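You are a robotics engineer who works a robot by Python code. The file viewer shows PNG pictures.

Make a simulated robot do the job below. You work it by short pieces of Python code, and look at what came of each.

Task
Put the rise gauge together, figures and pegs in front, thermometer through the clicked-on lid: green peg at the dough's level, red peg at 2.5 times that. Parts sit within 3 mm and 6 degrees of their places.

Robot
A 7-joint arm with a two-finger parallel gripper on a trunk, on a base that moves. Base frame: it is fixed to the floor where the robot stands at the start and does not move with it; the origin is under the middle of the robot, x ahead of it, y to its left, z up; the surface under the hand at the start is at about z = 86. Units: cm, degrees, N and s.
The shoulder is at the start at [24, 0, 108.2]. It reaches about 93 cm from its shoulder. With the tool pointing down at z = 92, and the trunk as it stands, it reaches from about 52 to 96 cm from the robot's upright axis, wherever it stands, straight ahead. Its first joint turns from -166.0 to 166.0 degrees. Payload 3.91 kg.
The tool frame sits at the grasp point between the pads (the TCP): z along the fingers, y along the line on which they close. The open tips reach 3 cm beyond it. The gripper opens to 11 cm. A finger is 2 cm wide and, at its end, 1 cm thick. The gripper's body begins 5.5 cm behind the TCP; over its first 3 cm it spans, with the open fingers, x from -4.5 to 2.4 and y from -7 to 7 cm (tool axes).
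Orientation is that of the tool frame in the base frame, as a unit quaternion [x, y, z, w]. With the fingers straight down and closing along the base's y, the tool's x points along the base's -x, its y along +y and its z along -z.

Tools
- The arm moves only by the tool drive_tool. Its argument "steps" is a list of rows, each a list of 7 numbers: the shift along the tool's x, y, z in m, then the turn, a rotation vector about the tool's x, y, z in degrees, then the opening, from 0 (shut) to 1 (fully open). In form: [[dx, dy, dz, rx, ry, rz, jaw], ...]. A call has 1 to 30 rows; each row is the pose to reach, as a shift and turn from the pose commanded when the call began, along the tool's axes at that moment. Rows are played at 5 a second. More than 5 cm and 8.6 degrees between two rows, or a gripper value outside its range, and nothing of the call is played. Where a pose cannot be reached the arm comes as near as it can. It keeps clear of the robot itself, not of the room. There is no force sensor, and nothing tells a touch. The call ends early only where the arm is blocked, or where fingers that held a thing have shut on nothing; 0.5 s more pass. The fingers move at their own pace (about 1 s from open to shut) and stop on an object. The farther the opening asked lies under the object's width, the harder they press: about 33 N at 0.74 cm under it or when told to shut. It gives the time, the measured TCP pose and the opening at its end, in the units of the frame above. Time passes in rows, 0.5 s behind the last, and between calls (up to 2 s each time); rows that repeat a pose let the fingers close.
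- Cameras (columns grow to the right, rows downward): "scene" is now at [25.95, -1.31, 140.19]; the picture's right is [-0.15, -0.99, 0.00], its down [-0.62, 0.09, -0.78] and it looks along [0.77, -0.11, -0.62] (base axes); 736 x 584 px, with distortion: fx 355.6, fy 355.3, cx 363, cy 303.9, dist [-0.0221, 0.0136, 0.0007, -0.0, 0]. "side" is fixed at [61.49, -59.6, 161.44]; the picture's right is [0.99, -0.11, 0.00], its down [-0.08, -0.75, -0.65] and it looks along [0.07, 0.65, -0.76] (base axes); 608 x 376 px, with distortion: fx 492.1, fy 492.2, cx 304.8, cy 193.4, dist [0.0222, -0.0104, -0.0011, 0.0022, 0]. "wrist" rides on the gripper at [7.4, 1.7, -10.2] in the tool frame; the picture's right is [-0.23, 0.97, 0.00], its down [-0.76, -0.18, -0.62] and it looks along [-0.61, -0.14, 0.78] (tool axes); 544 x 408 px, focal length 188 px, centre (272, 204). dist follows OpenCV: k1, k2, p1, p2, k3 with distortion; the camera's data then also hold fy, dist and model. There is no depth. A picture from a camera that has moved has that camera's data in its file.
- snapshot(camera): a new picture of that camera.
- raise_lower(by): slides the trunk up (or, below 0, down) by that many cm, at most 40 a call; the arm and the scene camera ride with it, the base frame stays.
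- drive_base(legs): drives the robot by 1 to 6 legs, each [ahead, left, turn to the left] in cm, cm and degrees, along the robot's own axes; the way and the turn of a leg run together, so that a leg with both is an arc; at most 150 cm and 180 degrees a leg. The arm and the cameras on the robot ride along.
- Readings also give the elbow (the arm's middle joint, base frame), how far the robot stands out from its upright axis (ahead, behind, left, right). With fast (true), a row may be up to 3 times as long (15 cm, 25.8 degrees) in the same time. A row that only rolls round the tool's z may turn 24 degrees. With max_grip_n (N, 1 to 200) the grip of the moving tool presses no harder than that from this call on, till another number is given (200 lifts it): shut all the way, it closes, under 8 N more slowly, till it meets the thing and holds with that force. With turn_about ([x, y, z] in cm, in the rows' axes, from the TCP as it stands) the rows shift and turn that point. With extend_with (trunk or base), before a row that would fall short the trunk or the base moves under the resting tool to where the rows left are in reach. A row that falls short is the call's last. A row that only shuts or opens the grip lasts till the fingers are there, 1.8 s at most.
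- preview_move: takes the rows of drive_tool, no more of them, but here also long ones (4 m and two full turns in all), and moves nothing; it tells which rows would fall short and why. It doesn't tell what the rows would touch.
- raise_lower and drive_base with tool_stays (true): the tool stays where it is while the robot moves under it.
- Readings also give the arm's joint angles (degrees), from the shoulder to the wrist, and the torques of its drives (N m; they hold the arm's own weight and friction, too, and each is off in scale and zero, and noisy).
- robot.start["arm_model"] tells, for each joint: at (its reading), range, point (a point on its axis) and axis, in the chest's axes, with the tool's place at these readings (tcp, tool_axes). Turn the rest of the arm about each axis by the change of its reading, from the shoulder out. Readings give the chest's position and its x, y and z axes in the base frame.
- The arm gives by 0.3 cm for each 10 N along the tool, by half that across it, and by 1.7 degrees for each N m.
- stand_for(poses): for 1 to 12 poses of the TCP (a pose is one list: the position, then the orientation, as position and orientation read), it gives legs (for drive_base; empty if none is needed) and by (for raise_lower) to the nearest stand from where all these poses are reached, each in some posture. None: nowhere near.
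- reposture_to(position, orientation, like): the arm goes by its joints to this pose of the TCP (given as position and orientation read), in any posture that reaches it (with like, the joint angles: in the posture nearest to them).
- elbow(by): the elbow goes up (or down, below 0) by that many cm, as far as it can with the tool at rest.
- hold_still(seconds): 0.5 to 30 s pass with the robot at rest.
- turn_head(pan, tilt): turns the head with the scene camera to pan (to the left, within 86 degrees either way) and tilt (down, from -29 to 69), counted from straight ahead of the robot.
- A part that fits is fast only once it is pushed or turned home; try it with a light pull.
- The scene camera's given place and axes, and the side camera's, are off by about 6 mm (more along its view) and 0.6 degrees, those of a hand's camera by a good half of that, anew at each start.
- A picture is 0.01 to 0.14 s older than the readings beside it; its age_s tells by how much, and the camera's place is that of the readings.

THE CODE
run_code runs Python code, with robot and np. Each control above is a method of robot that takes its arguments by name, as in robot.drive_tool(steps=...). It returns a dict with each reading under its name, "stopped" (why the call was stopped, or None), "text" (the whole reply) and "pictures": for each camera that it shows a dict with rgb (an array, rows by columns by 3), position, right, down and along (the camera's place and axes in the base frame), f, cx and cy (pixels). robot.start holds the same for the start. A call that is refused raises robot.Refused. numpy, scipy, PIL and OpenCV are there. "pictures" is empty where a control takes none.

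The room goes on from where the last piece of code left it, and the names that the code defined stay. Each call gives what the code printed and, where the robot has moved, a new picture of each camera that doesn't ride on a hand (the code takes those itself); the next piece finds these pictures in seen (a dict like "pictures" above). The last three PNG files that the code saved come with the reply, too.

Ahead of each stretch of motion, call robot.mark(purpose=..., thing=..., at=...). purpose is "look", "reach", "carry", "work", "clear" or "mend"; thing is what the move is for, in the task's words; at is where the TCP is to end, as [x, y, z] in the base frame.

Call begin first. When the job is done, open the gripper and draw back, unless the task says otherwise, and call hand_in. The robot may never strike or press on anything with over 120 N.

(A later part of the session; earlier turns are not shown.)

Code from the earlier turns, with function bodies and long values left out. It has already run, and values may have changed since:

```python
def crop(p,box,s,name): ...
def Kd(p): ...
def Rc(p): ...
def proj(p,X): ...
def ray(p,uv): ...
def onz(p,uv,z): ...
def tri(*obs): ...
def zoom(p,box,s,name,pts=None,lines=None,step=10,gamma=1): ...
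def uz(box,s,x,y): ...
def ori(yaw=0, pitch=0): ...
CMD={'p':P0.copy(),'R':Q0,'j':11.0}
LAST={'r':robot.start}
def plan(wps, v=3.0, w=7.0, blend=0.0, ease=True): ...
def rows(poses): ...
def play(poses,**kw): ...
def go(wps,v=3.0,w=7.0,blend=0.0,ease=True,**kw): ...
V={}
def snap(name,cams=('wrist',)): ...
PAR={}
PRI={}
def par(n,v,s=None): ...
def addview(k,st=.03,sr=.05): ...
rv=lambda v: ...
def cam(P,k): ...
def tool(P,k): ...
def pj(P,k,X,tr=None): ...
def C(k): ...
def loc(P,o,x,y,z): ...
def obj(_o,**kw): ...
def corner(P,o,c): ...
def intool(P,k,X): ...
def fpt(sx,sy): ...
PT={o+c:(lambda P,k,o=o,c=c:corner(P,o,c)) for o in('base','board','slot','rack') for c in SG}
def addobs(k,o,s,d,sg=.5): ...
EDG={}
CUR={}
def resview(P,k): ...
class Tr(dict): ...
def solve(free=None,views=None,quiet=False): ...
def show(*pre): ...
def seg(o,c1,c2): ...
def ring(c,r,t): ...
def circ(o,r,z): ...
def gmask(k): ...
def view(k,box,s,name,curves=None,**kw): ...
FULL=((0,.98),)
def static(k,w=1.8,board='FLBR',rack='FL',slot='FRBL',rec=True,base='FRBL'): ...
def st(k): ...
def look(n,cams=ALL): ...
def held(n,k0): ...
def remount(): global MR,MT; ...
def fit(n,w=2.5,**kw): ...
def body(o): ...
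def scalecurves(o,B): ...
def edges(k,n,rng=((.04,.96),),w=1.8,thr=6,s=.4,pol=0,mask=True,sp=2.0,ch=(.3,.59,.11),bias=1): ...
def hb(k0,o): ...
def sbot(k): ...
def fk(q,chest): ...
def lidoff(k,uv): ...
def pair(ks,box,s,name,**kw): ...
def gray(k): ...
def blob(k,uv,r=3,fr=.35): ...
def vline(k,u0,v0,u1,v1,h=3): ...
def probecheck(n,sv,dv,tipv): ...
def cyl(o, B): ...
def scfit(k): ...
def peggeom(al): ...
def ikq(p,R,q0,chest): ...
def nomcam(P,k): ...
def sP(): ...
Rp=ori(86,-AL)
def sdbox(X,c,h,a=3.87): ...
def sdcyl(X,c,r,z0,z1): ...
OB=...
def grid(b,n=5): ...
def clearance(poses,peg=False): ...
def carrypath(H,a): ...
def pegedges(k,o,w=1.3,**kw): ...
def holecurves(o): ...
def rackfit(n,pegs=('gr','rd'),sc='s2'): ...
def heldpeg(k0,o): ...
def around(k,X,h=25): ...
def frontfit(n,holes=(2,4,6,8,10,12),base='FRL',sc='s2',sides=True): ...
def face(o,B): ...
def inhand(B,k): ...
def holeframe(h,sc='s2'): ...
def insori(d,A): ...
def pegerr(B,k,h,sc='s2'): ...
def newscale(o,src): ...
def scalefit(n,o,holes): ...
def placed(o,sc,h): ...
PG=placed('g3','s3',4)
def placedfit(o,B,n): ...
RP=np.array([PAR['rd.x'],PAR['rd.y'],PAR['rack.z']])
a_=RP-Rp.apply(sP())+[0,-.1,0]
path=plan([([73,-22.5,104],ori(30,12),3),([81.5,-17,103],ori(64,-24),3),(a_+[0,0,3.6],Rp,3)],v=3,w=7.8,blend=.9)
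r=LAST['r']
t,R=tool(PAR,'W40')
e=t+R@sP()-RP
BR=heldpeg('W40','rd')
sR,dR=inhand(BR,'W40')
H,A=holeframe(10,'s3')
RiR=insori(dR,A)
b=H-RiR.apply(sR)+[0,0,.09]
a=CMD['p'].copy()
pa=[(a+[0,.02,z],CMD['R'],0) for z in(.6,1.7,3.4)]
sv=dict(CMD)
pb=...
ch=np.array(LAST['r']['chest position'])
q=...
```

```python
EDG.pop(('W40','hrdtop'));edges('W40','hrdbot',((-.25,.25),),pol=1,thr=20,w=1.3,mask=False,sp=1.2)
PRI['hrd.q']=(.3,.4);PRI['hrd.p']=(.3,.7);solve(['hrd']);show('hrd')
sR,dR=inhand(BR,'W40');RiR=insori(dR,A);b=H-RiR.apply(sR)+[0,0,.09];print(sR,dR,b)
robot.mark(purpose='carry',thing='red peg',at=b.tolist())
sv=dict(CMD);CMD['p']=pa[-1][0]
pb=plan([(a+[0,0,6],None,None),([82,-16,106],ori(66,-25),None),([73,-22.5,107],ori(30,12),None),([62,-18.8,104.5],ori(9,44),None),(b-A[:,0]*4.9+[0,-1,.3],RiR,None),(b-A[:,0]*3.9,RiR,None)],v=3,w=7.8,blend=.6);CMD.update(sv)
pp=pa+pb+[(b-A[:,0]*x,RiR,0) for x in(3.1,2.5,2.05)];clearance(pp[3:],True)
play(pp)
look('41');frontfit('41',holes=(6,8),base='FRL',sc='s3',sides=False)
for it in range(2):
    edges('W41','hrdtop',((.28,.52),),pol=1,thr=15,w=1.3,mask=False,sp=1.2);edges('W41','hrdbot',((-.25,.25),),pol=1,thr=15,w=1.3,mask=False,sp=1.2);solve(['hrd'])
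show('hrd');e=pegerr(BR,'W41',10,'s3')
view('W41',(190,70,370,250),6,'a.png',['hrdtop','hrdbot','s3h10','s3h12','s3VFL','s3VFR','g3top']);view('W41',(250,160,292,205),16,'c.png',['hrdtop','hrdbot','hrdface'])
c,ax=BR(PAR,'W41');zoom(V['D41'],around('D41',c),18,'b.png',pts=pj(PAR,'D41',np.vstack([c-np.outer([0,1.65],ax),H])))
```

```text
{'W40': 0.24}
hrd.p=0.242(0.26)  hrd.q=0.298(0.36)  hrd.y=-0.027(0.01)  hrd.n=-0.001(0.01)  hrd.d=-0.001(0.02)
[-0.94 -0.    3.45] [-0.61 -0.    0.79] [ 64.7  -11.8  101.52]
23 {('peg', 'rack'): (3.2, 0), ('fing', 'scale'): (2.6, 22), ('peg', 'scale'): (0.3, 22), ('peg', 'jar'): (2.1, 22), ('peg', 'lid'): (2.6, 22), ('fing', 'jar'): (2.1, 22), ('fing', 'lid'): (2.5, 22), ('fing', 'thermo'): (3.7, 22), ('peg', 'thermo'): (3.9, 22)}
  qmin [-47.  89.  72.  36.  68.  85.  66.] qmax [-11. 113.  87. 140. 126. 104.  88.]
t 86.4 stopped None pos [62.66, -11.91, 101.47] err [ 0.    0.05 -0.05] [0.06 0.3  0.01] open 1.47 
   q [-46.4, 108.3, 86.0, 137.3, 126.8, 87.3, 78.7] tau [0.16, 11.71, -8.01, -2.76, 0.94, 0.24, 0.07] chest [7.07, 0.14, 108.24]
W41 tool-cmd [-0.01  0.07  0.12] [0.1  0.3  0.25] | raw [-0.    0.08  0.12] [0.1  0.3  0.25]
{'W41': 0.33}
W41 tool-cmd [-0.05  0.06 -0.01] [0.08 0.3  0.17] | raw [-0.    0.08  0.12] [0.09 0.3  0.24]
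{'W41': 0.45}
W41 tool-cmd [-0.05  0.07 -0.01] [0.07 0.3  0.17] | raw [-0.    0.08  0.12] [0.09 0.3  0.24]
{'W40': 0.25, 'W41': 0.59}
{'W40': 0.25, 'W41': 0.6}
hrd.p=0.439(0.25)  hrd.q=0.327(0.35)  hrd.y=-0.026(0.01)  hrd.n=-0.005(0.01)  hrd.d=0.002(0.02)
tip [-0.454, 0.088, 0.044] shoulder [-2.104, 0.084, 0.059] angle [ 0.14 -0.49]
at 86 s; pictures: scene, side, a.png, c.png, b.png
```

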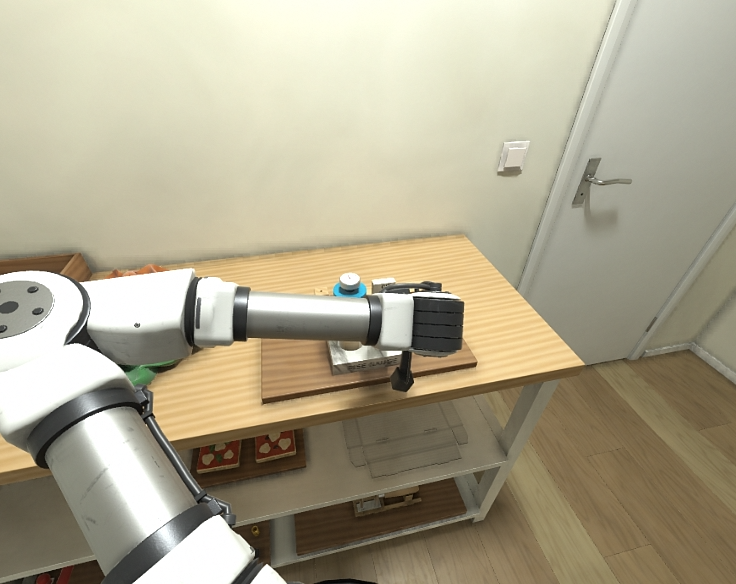

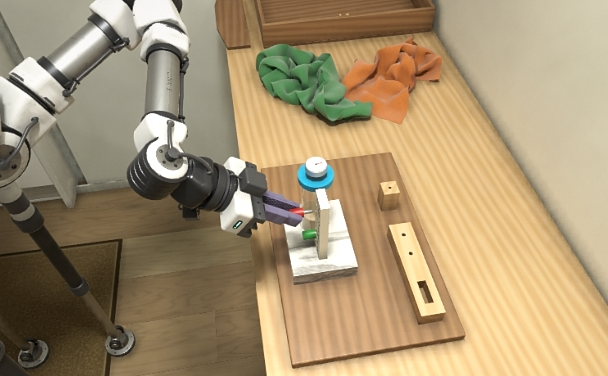

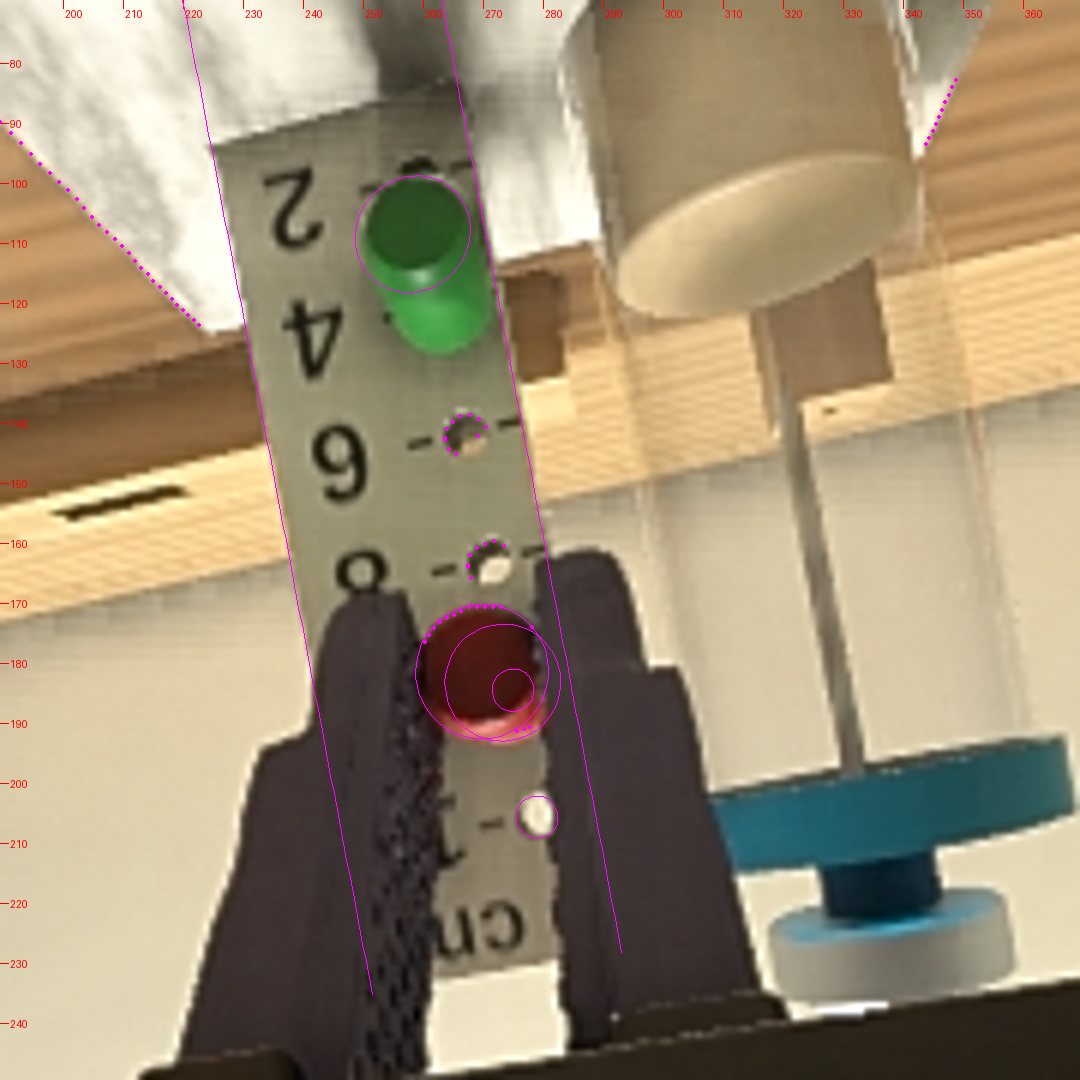

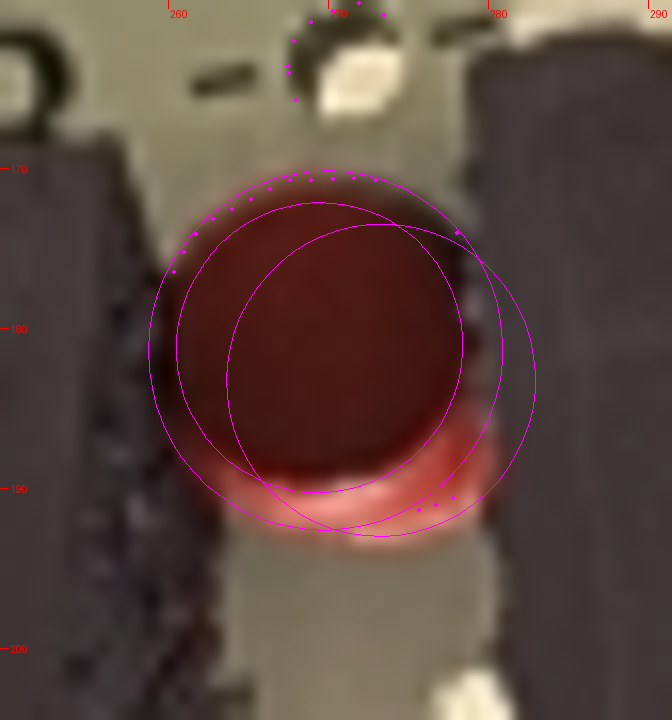

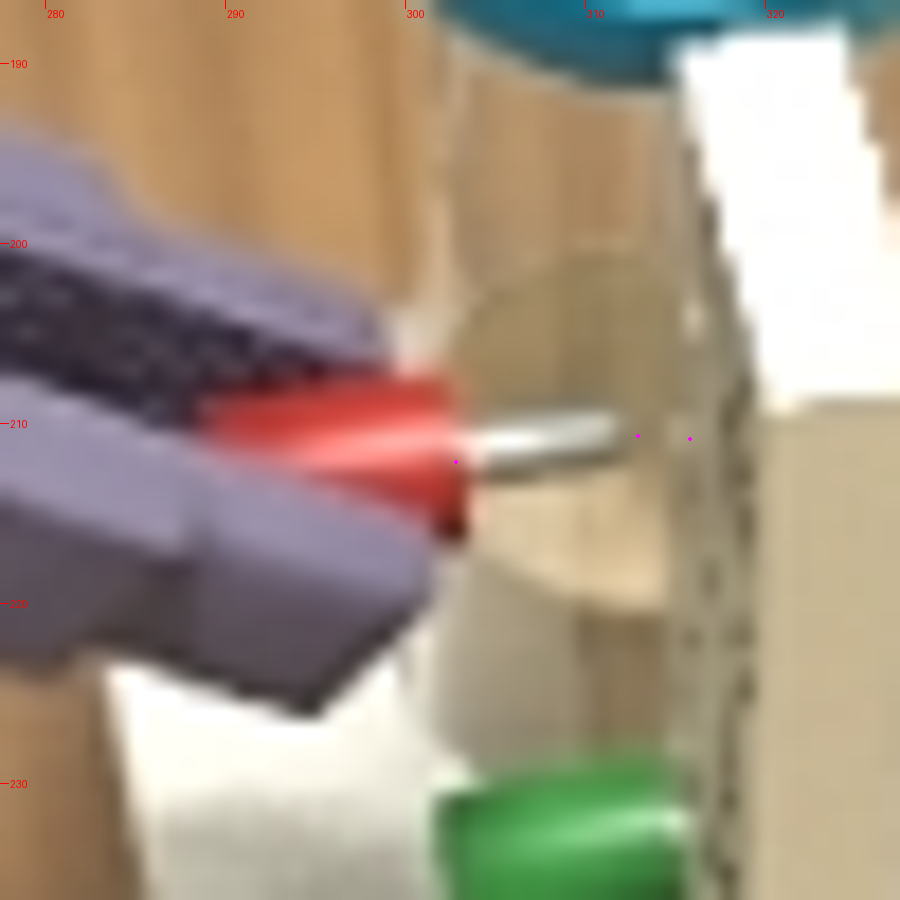

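```python
robot.mark(purpose='work',thing='red peg',at=b.tolist())
p=CMD['p']-A@np.array([0,.04,.03]);R=CMD['R']
play([(p+A[:,0]*x,R,0) for x in(.2,.5,.85)])
look('42');frontfit('42',holes=(),base='FRL',sides=False);e=pegerr(BR,'W42',10,'s3')
view('W42',(220,90,320,240),7,'a.png',['hrdtop','s3h6','s3h8','s3h12','s3VFR','g3top'])
pair(['D41','D42'],(285,180,340,260),12,'b.png',curves=['s3TF','s3TB','baseB'])
```

```text
t 87.4 stopped None pos [63.52, -11.86, 101.45] err [ 0.01  0.07 -0.04] [0.06 0.3  0.01] open 1.47 
   q [-46.2, 108.1, 86.6, 135.9, 127.2, 86.3, 79.6] tau [-0.57, 11.96, -7.91, -2.23, 1.06, 0.3, 0.0] chest [7.07, 0.14, 108.24]
W42 tool-cmd [-0.1   0.01  0.01] [0.17 0.23 0.2 ] | raw [-0.09  0.02  0.01] [0.17 0.23 0.2 ]
{'W42': 0.33}
W42 tool-cmd [-0.01  0.03 -0.06] [0.11 0.26 0.12] | raw [-0.09  0.02  0.01] [0.17 0.23 0.2 ]
{'W42': 0.33}
W42 tool-cmd [-0.01  0.03 -0.06] [0.11 0.26 0.12] | raw [-0.09  0.02  0.01] [0.17 0.23 0.2 ]
tip [0.438, 0.002, -0.033] shoulder [-1.212, -0.001, -0.02] angle [ 0.1  -0.45]
at 88 s; pictures: scene, side, a.png, b.png
```

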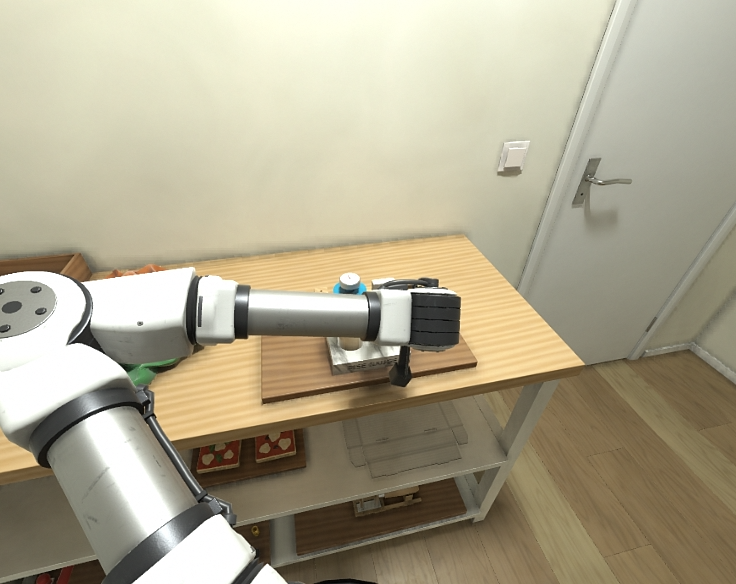

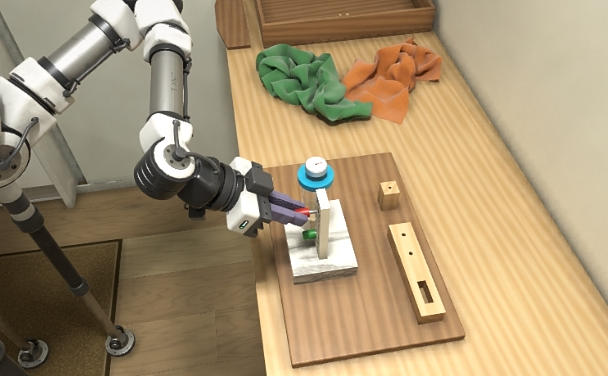

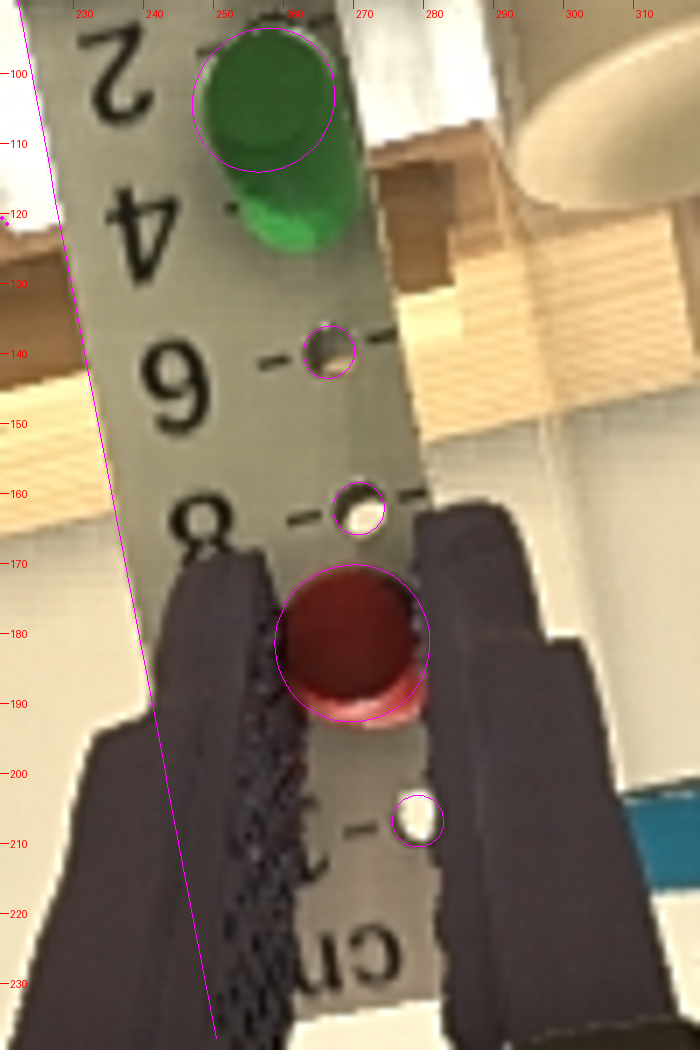

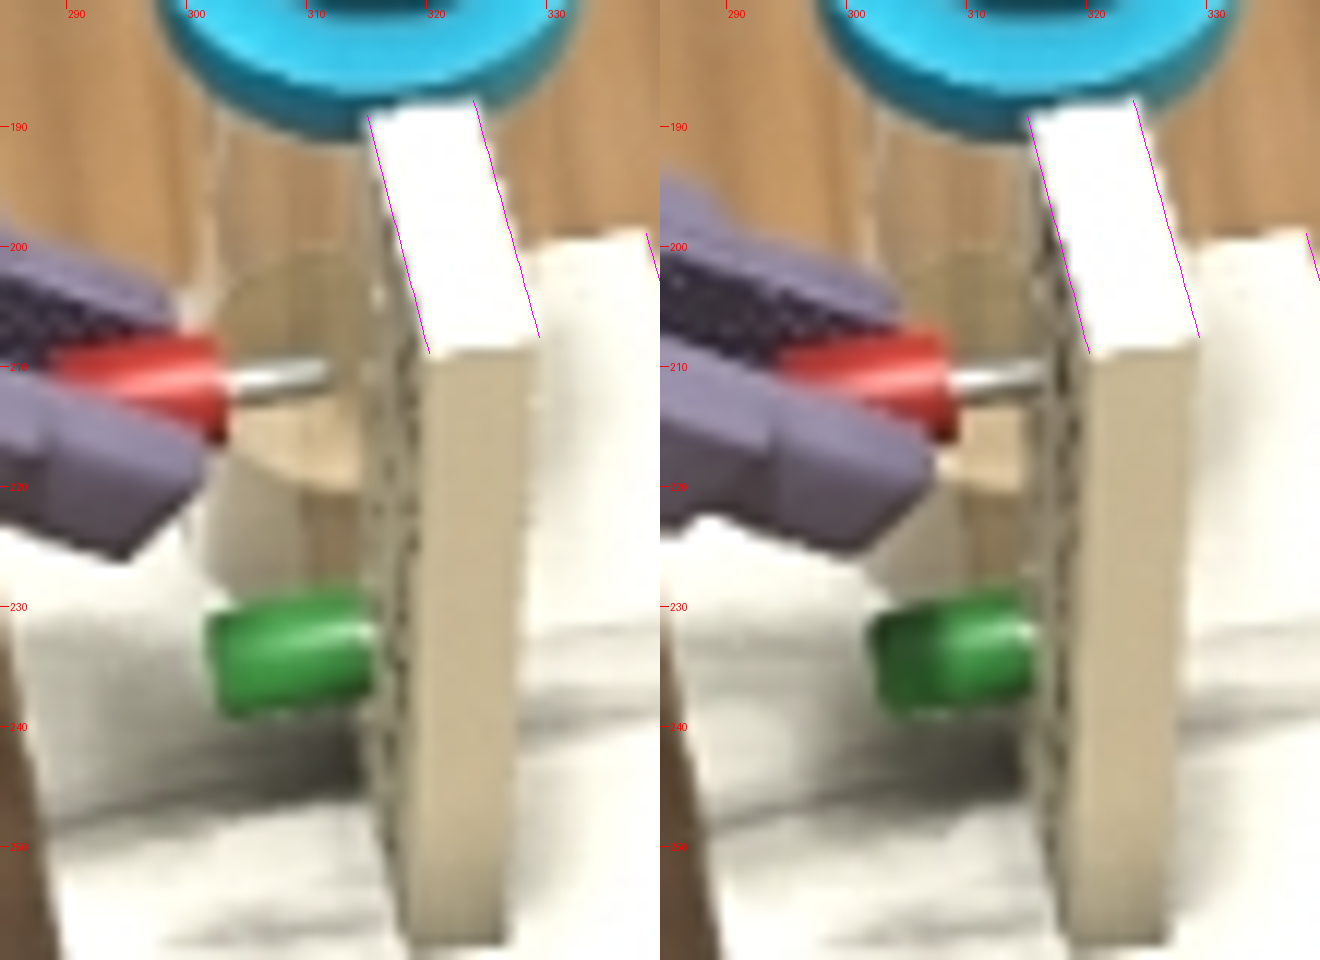

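```python
p=CMD['p']+A@np.array([0,0,.02]);R=CMD['R']
play([(p+A[:,0]*x,R,0) for x in(.35,.8,1.15,1.45,1.68)])
look('43');frontfit('43',holes=(),base='FRL',sides=False);e=pegerr(BR,'W43',10,'s3')
view('W43',(220,70,320,240),6,'a.png',['hrdtop','s3h6','s3h8','s3h12','s3VFR','g3top'])
pair(['D42','D43'],(285,180,340,260),12,'b.png',curves=['s3TF','s3TB','baseB'])
```

```text
t 89.2 stopped None pos [65.15, -11.68, 101.61] err [-0.03  0.13  0.1 ] [0.06 0.14 0.27] open 1.47 
   q [-46.0, 108.0, 87.4, 133.3, 127.8, 84.6, 81.2] tau [-0.4, 12.04, -8.45, -3.33, 1.56, 0.14, 0.0] chest [7.06, 0.14, 108.24]
W43 tool-cmd [ 0.02  0.01 -0.09] [-0.    0.23  0.18] | raw [ 0.02  0.02 -0.09] [-0.    0.23  0.18]
{'W43': 0.43}
W43 tool-cmd [-0.03  0.03 -0.05] [0.04 0.2  0.19] | raw [ 0.02  0.02 -0.08] [0.   0.23 0.18]
{'W43': 0.43}
W43 tool-cmd [-0.03  0.03 -0.05] [0.04 0.2  0.19] | raw [ 0.02  0.02 -0.08] [0.   0.23 0.18]
tip [2.098, 0.01, 0.001] shoulder [0.448, 0.005, 0.012] angle [ 0.17 -0.4 ]
at 89 s; pictures: scene, side, a.png, b.png
```

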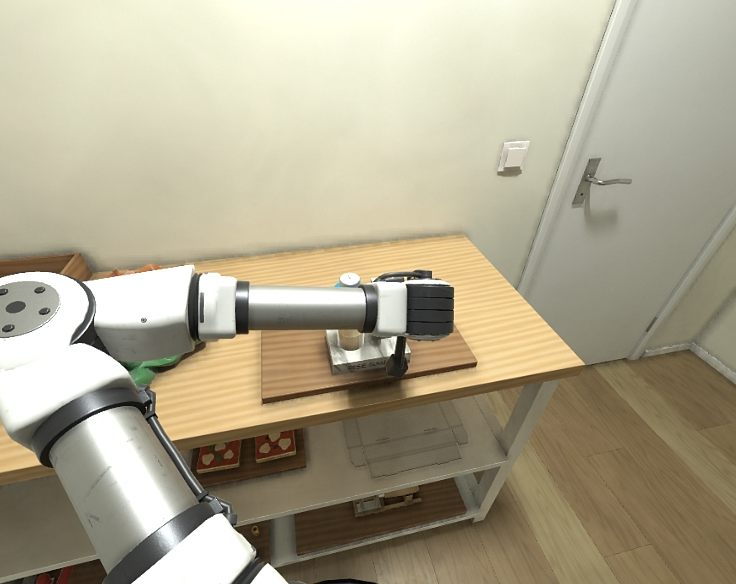

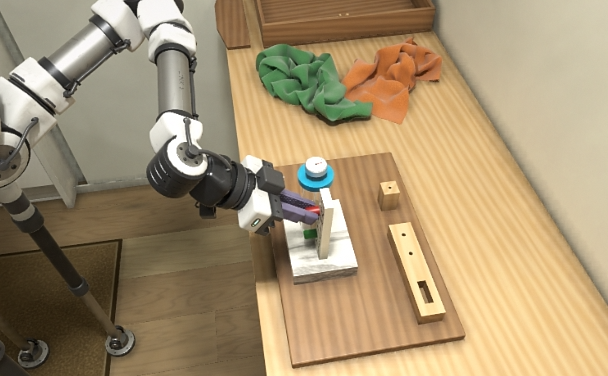

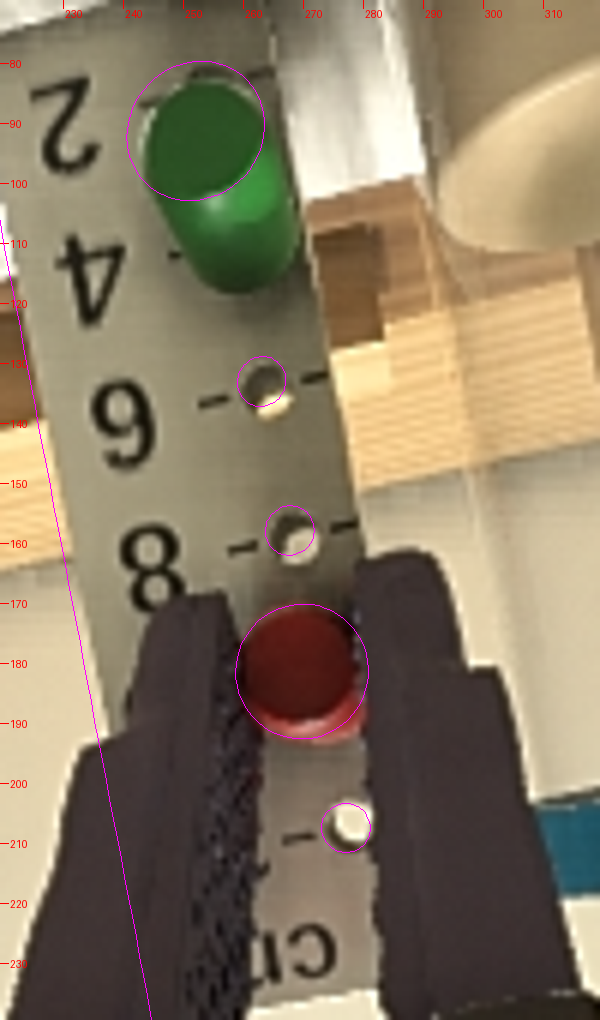

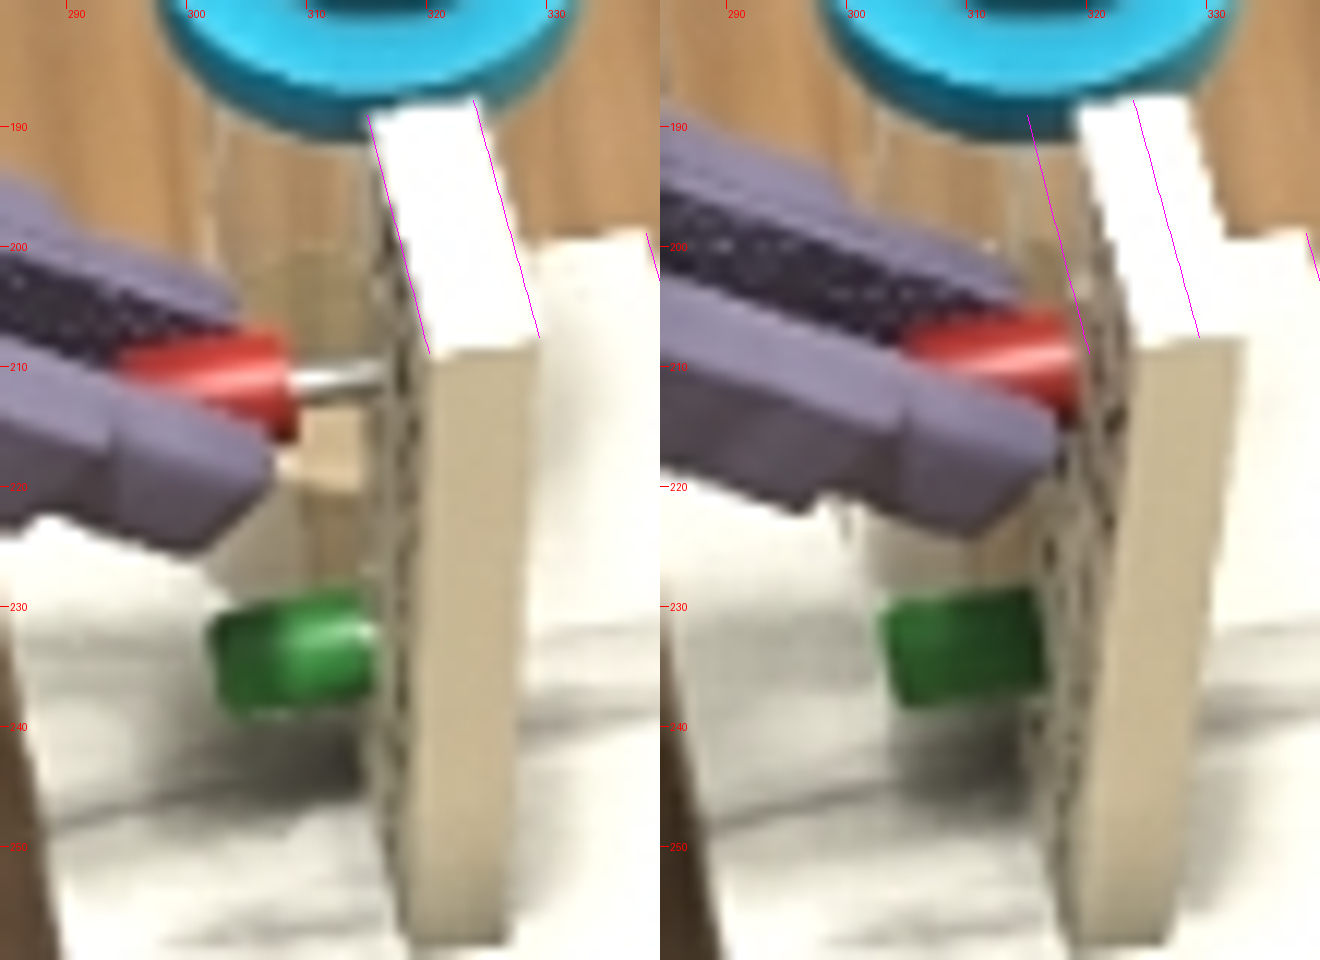

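```python
p=CMD['p'].copy();R=CMD['R']
robot.mark(purpose='clear',thing='red peg',at=[58.5,-19,105])
play([(p-A[:,0]*x,R,0) for x in(.14,.28,.4)])
look('44');frontfit('44',holes=(),base='FRL',sides=False);e=pegerr(BR,'W44',10,'s3')
pair(['D43','D44'],(285,180,340,260),12,'b.png',curves=['s3TF','s3TB','baseB'])
```

```text
t 90.3 stopped None pos [64.72, -11.83, 101.5] err [-0.06  0.01 -0.01] [0.01 0.14 0.11] open 1.47 
   q [-46.1, 107.7, 86.8, 133.9, 127.8, 85.3, 81.2] tau [-0.94, 12.34, -8.77, -3.04, 1.09, 0.3, 0.02] chest [7.01, -0.06, 108.17]
W44 tool-cmd [-0.04  0.03  0.06] [0.12 0.1  0.15] | raw [-0.04  0.03  0.06] [0.12 0.1  0.15]
{'W44': 0.37}
W44 tool-cmd [ 0.01  0.01 -0.01] [0.05 0.09 0.14] | raw [-0.04  0.03  0.06] [0.11 0.1  0.15]
{'W44': 0.37}
W44 tool-cmd [ 0.01  0.01 -0.01] [0.05 0.09 0.14] | raw [-0.04  0.03  0.06] [0.11 0.1  0.15]
tip [1.743, -0.023, 0.05] shoulder [0.093, -0.027, 0.058] angle [ 0.12 -0.29]
at 90 s; pictures: scene, side, b.png
```

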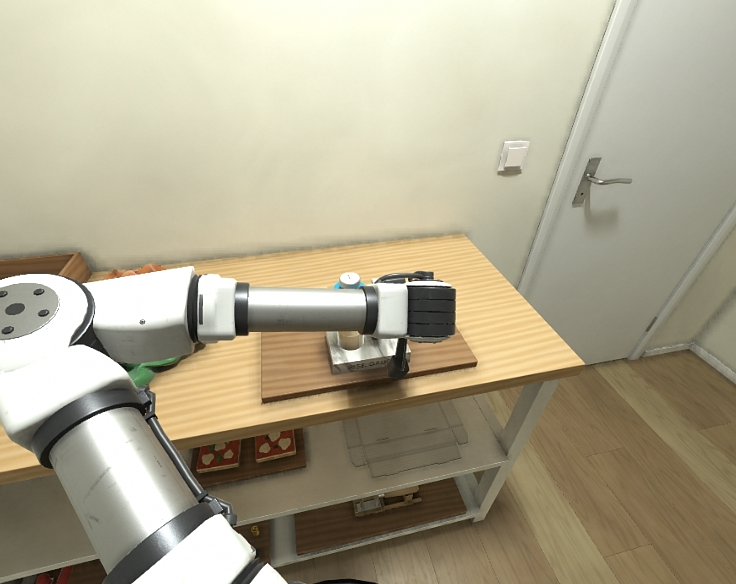

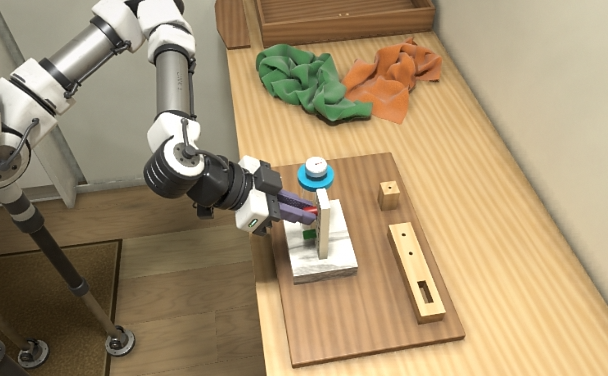

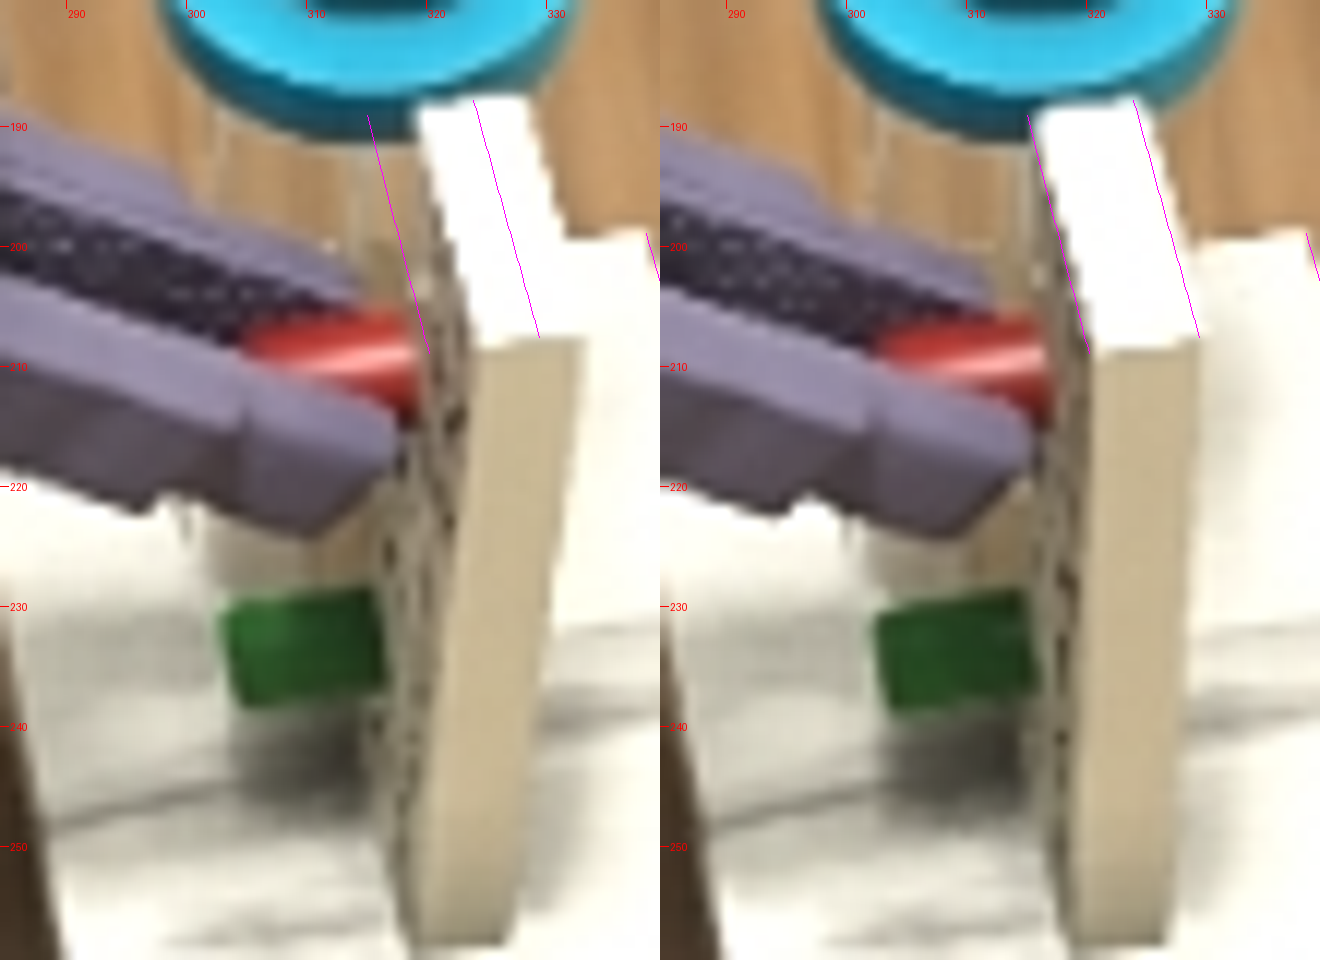

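```python
p=CMD['p']-A[:,0]*.04;R=CMD['R']
play([(p,R,2.15)])
pc=plan([(p-A[:,0]*3.8,None,2.15),([59.5,-21,105],ori(12,42),6)],v=2.2,blend=.3)
clearance(pc);print(robot.preview_move(steps=rows(pc))['text']);play(pc)
look('45');fit('45',rec=False,slot='',rack='',board='',base='FRL')
newscale('s4','s3');scalefit('45','s4',(2,6,8,12))
PG4=placed('g4','s4',4);PR4=placed('r4','s4',10)
placedfit('g4',PG4,'45');placedfit('r4',PR4,'45')
SL=loc(PAR,'base',PAR['slot.x'],PAR['slot.y'],PAR['base.z'])[0];print(SL,PT['s4H4'](PAR,None),PAR['j2.zd'])
view('W45',(260,40,440,240),6,'a.png',['dough2']);view('D45',(285,150,345,265),10,'b.png',['g4face','r4face','dough2']);zoom(V['S45'],(250,250,490,410),5,'c.png')
```

```text
t 91.1 stopped None pos [64.62, -11.75, 101.47] err [-0.12  0.09 -0.04] [0.01 0.14 0.11] open 2.19 
   q [-46.1, 107.7, 86.8, 134.1, 127.8, 85.4, 81.0] tau [-0.09, 12.38, -8.01, -2.46, 0.98, 0.2, 0.03] chest [7.02, -0.06, 108.18]
8 {('fing', 'scale'): (1.6, 0), ('fing', 'jar'): (1.2, 0), ('fing', 'lid'): (1.9, 0), ('fing', 'thermo'): (3.1, 0)}
  qmin [-47. 108.  80. 125. 107.  86.  71.] qmax [-27. 111.  86. 139. 128. 100.  80.]
every row is in reach
t 93.2 stopped None pos [59.45, -20.9, 104.89] err [-0.05  0.1  -0.11] [0.28 0.2  0.04] open 5.95 
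   q [-27.3, 111.3, 80.4, 125.1, 106.5, 100.3, 71.4] tau [-0.34, 11.98, -8.81, -3.39, 0.72, 0.2, 0.0] chest [7.01, -0.06, 108.16]
W45 tool-cmd [-0.11  0.13 -0.03] [0.25 0.13 0.03] | raw [-0.11  0.14 -0.03] [0.25 0.13 0.02]
{'W45': 0.34}
W45 tool-cmd [-0.11  0.06 -0.07] [0.26 0.18 0.  ] | raw [-0.11  0.14 -0.03] [0.25 0.13 0.03]
{'D45': 0.34, 'W45': 0.66}
{'D45': 0.35, 'W45': 0.41}
s4.x=68.857(0.02)  s4.y=-12.585(0.02)  s4.z=104.374(0.02)  s4.a=4.348(0.45)  s4.rx=-0.064(0.15)  s4.ry=-0.117(0.16)
g4.g=0.122(0.03)  g4.p=2.804(0.87)  g4.q=-0.738(0.58)
r4.g=0.157(0.03)  r4.p=2.200(0.50)  r4.q=0.915(0.48)
[ 68.81 -12.64  90.74] [[ 68.09 -11.55  94.08]] 94.08980669055639
at 93 s; pictures: scene, side, a.png, b.png, c.png
```

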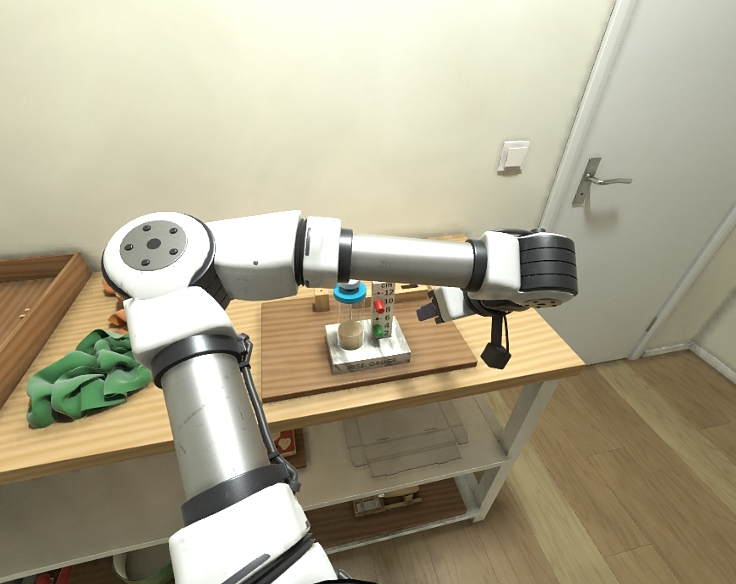

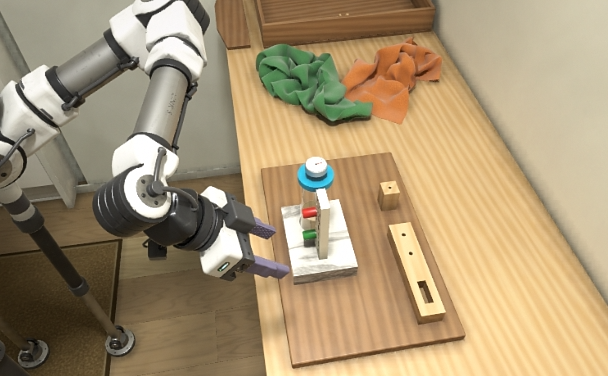

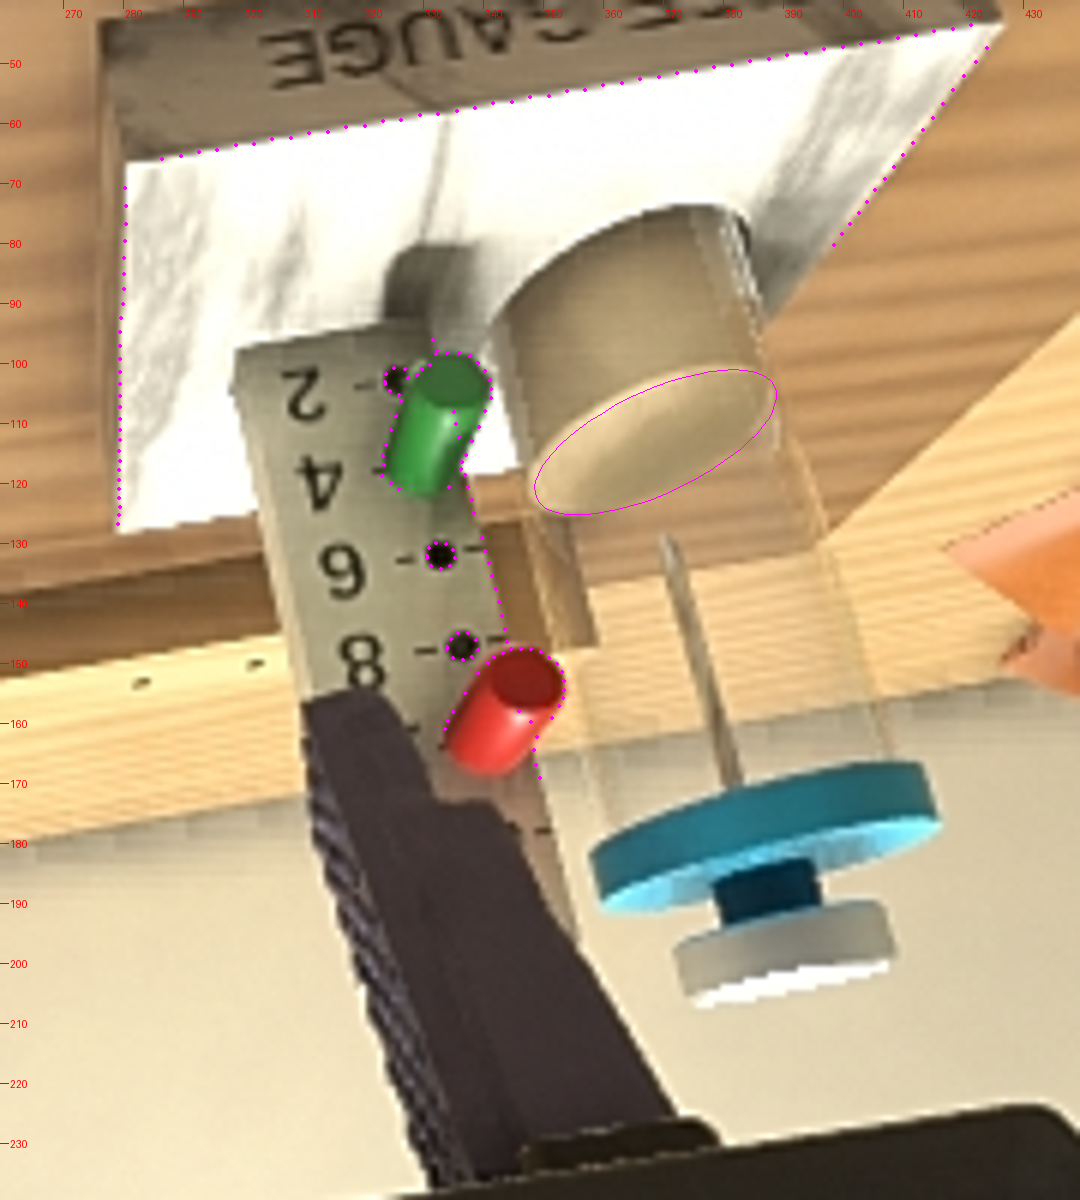

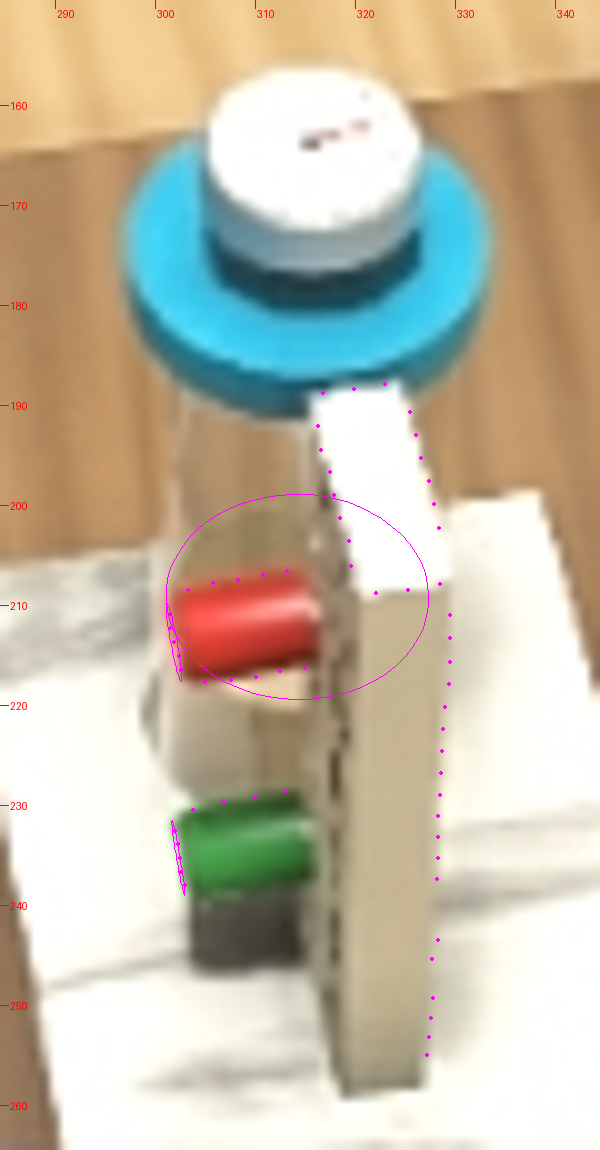

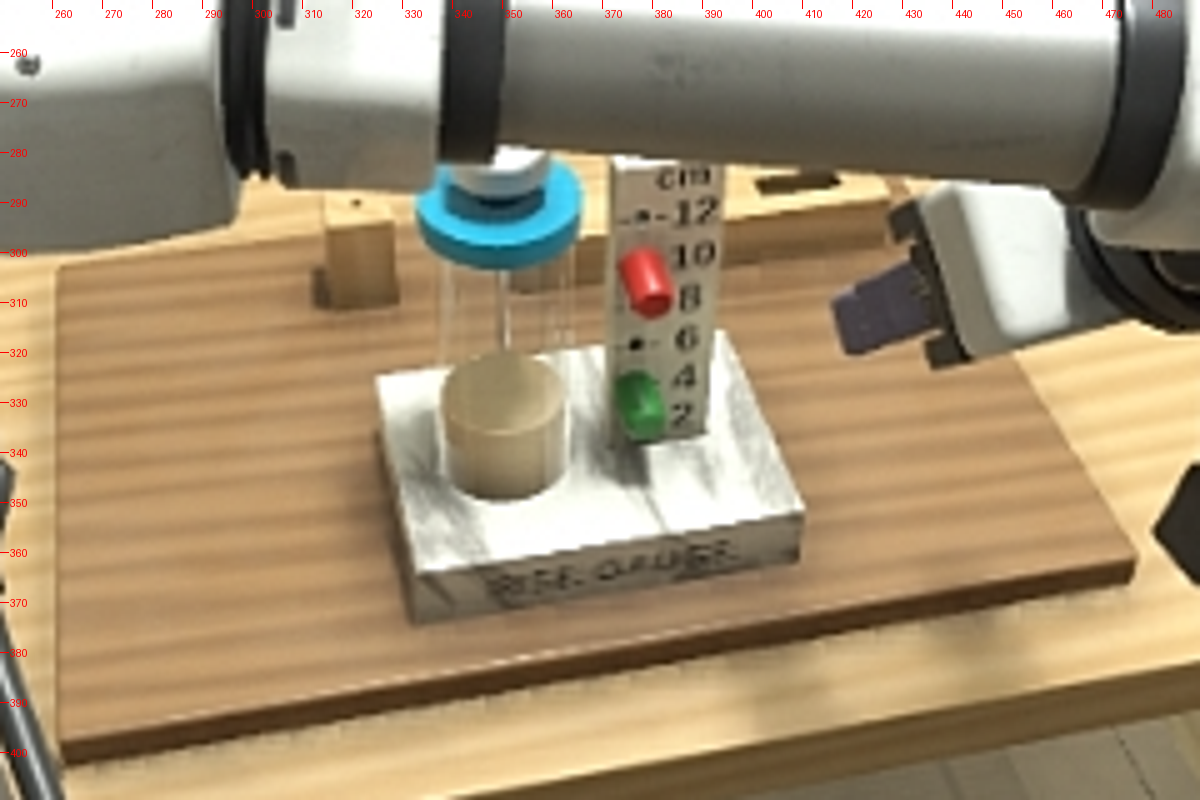

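Request:
hand_in()

```text
Handed in.
```

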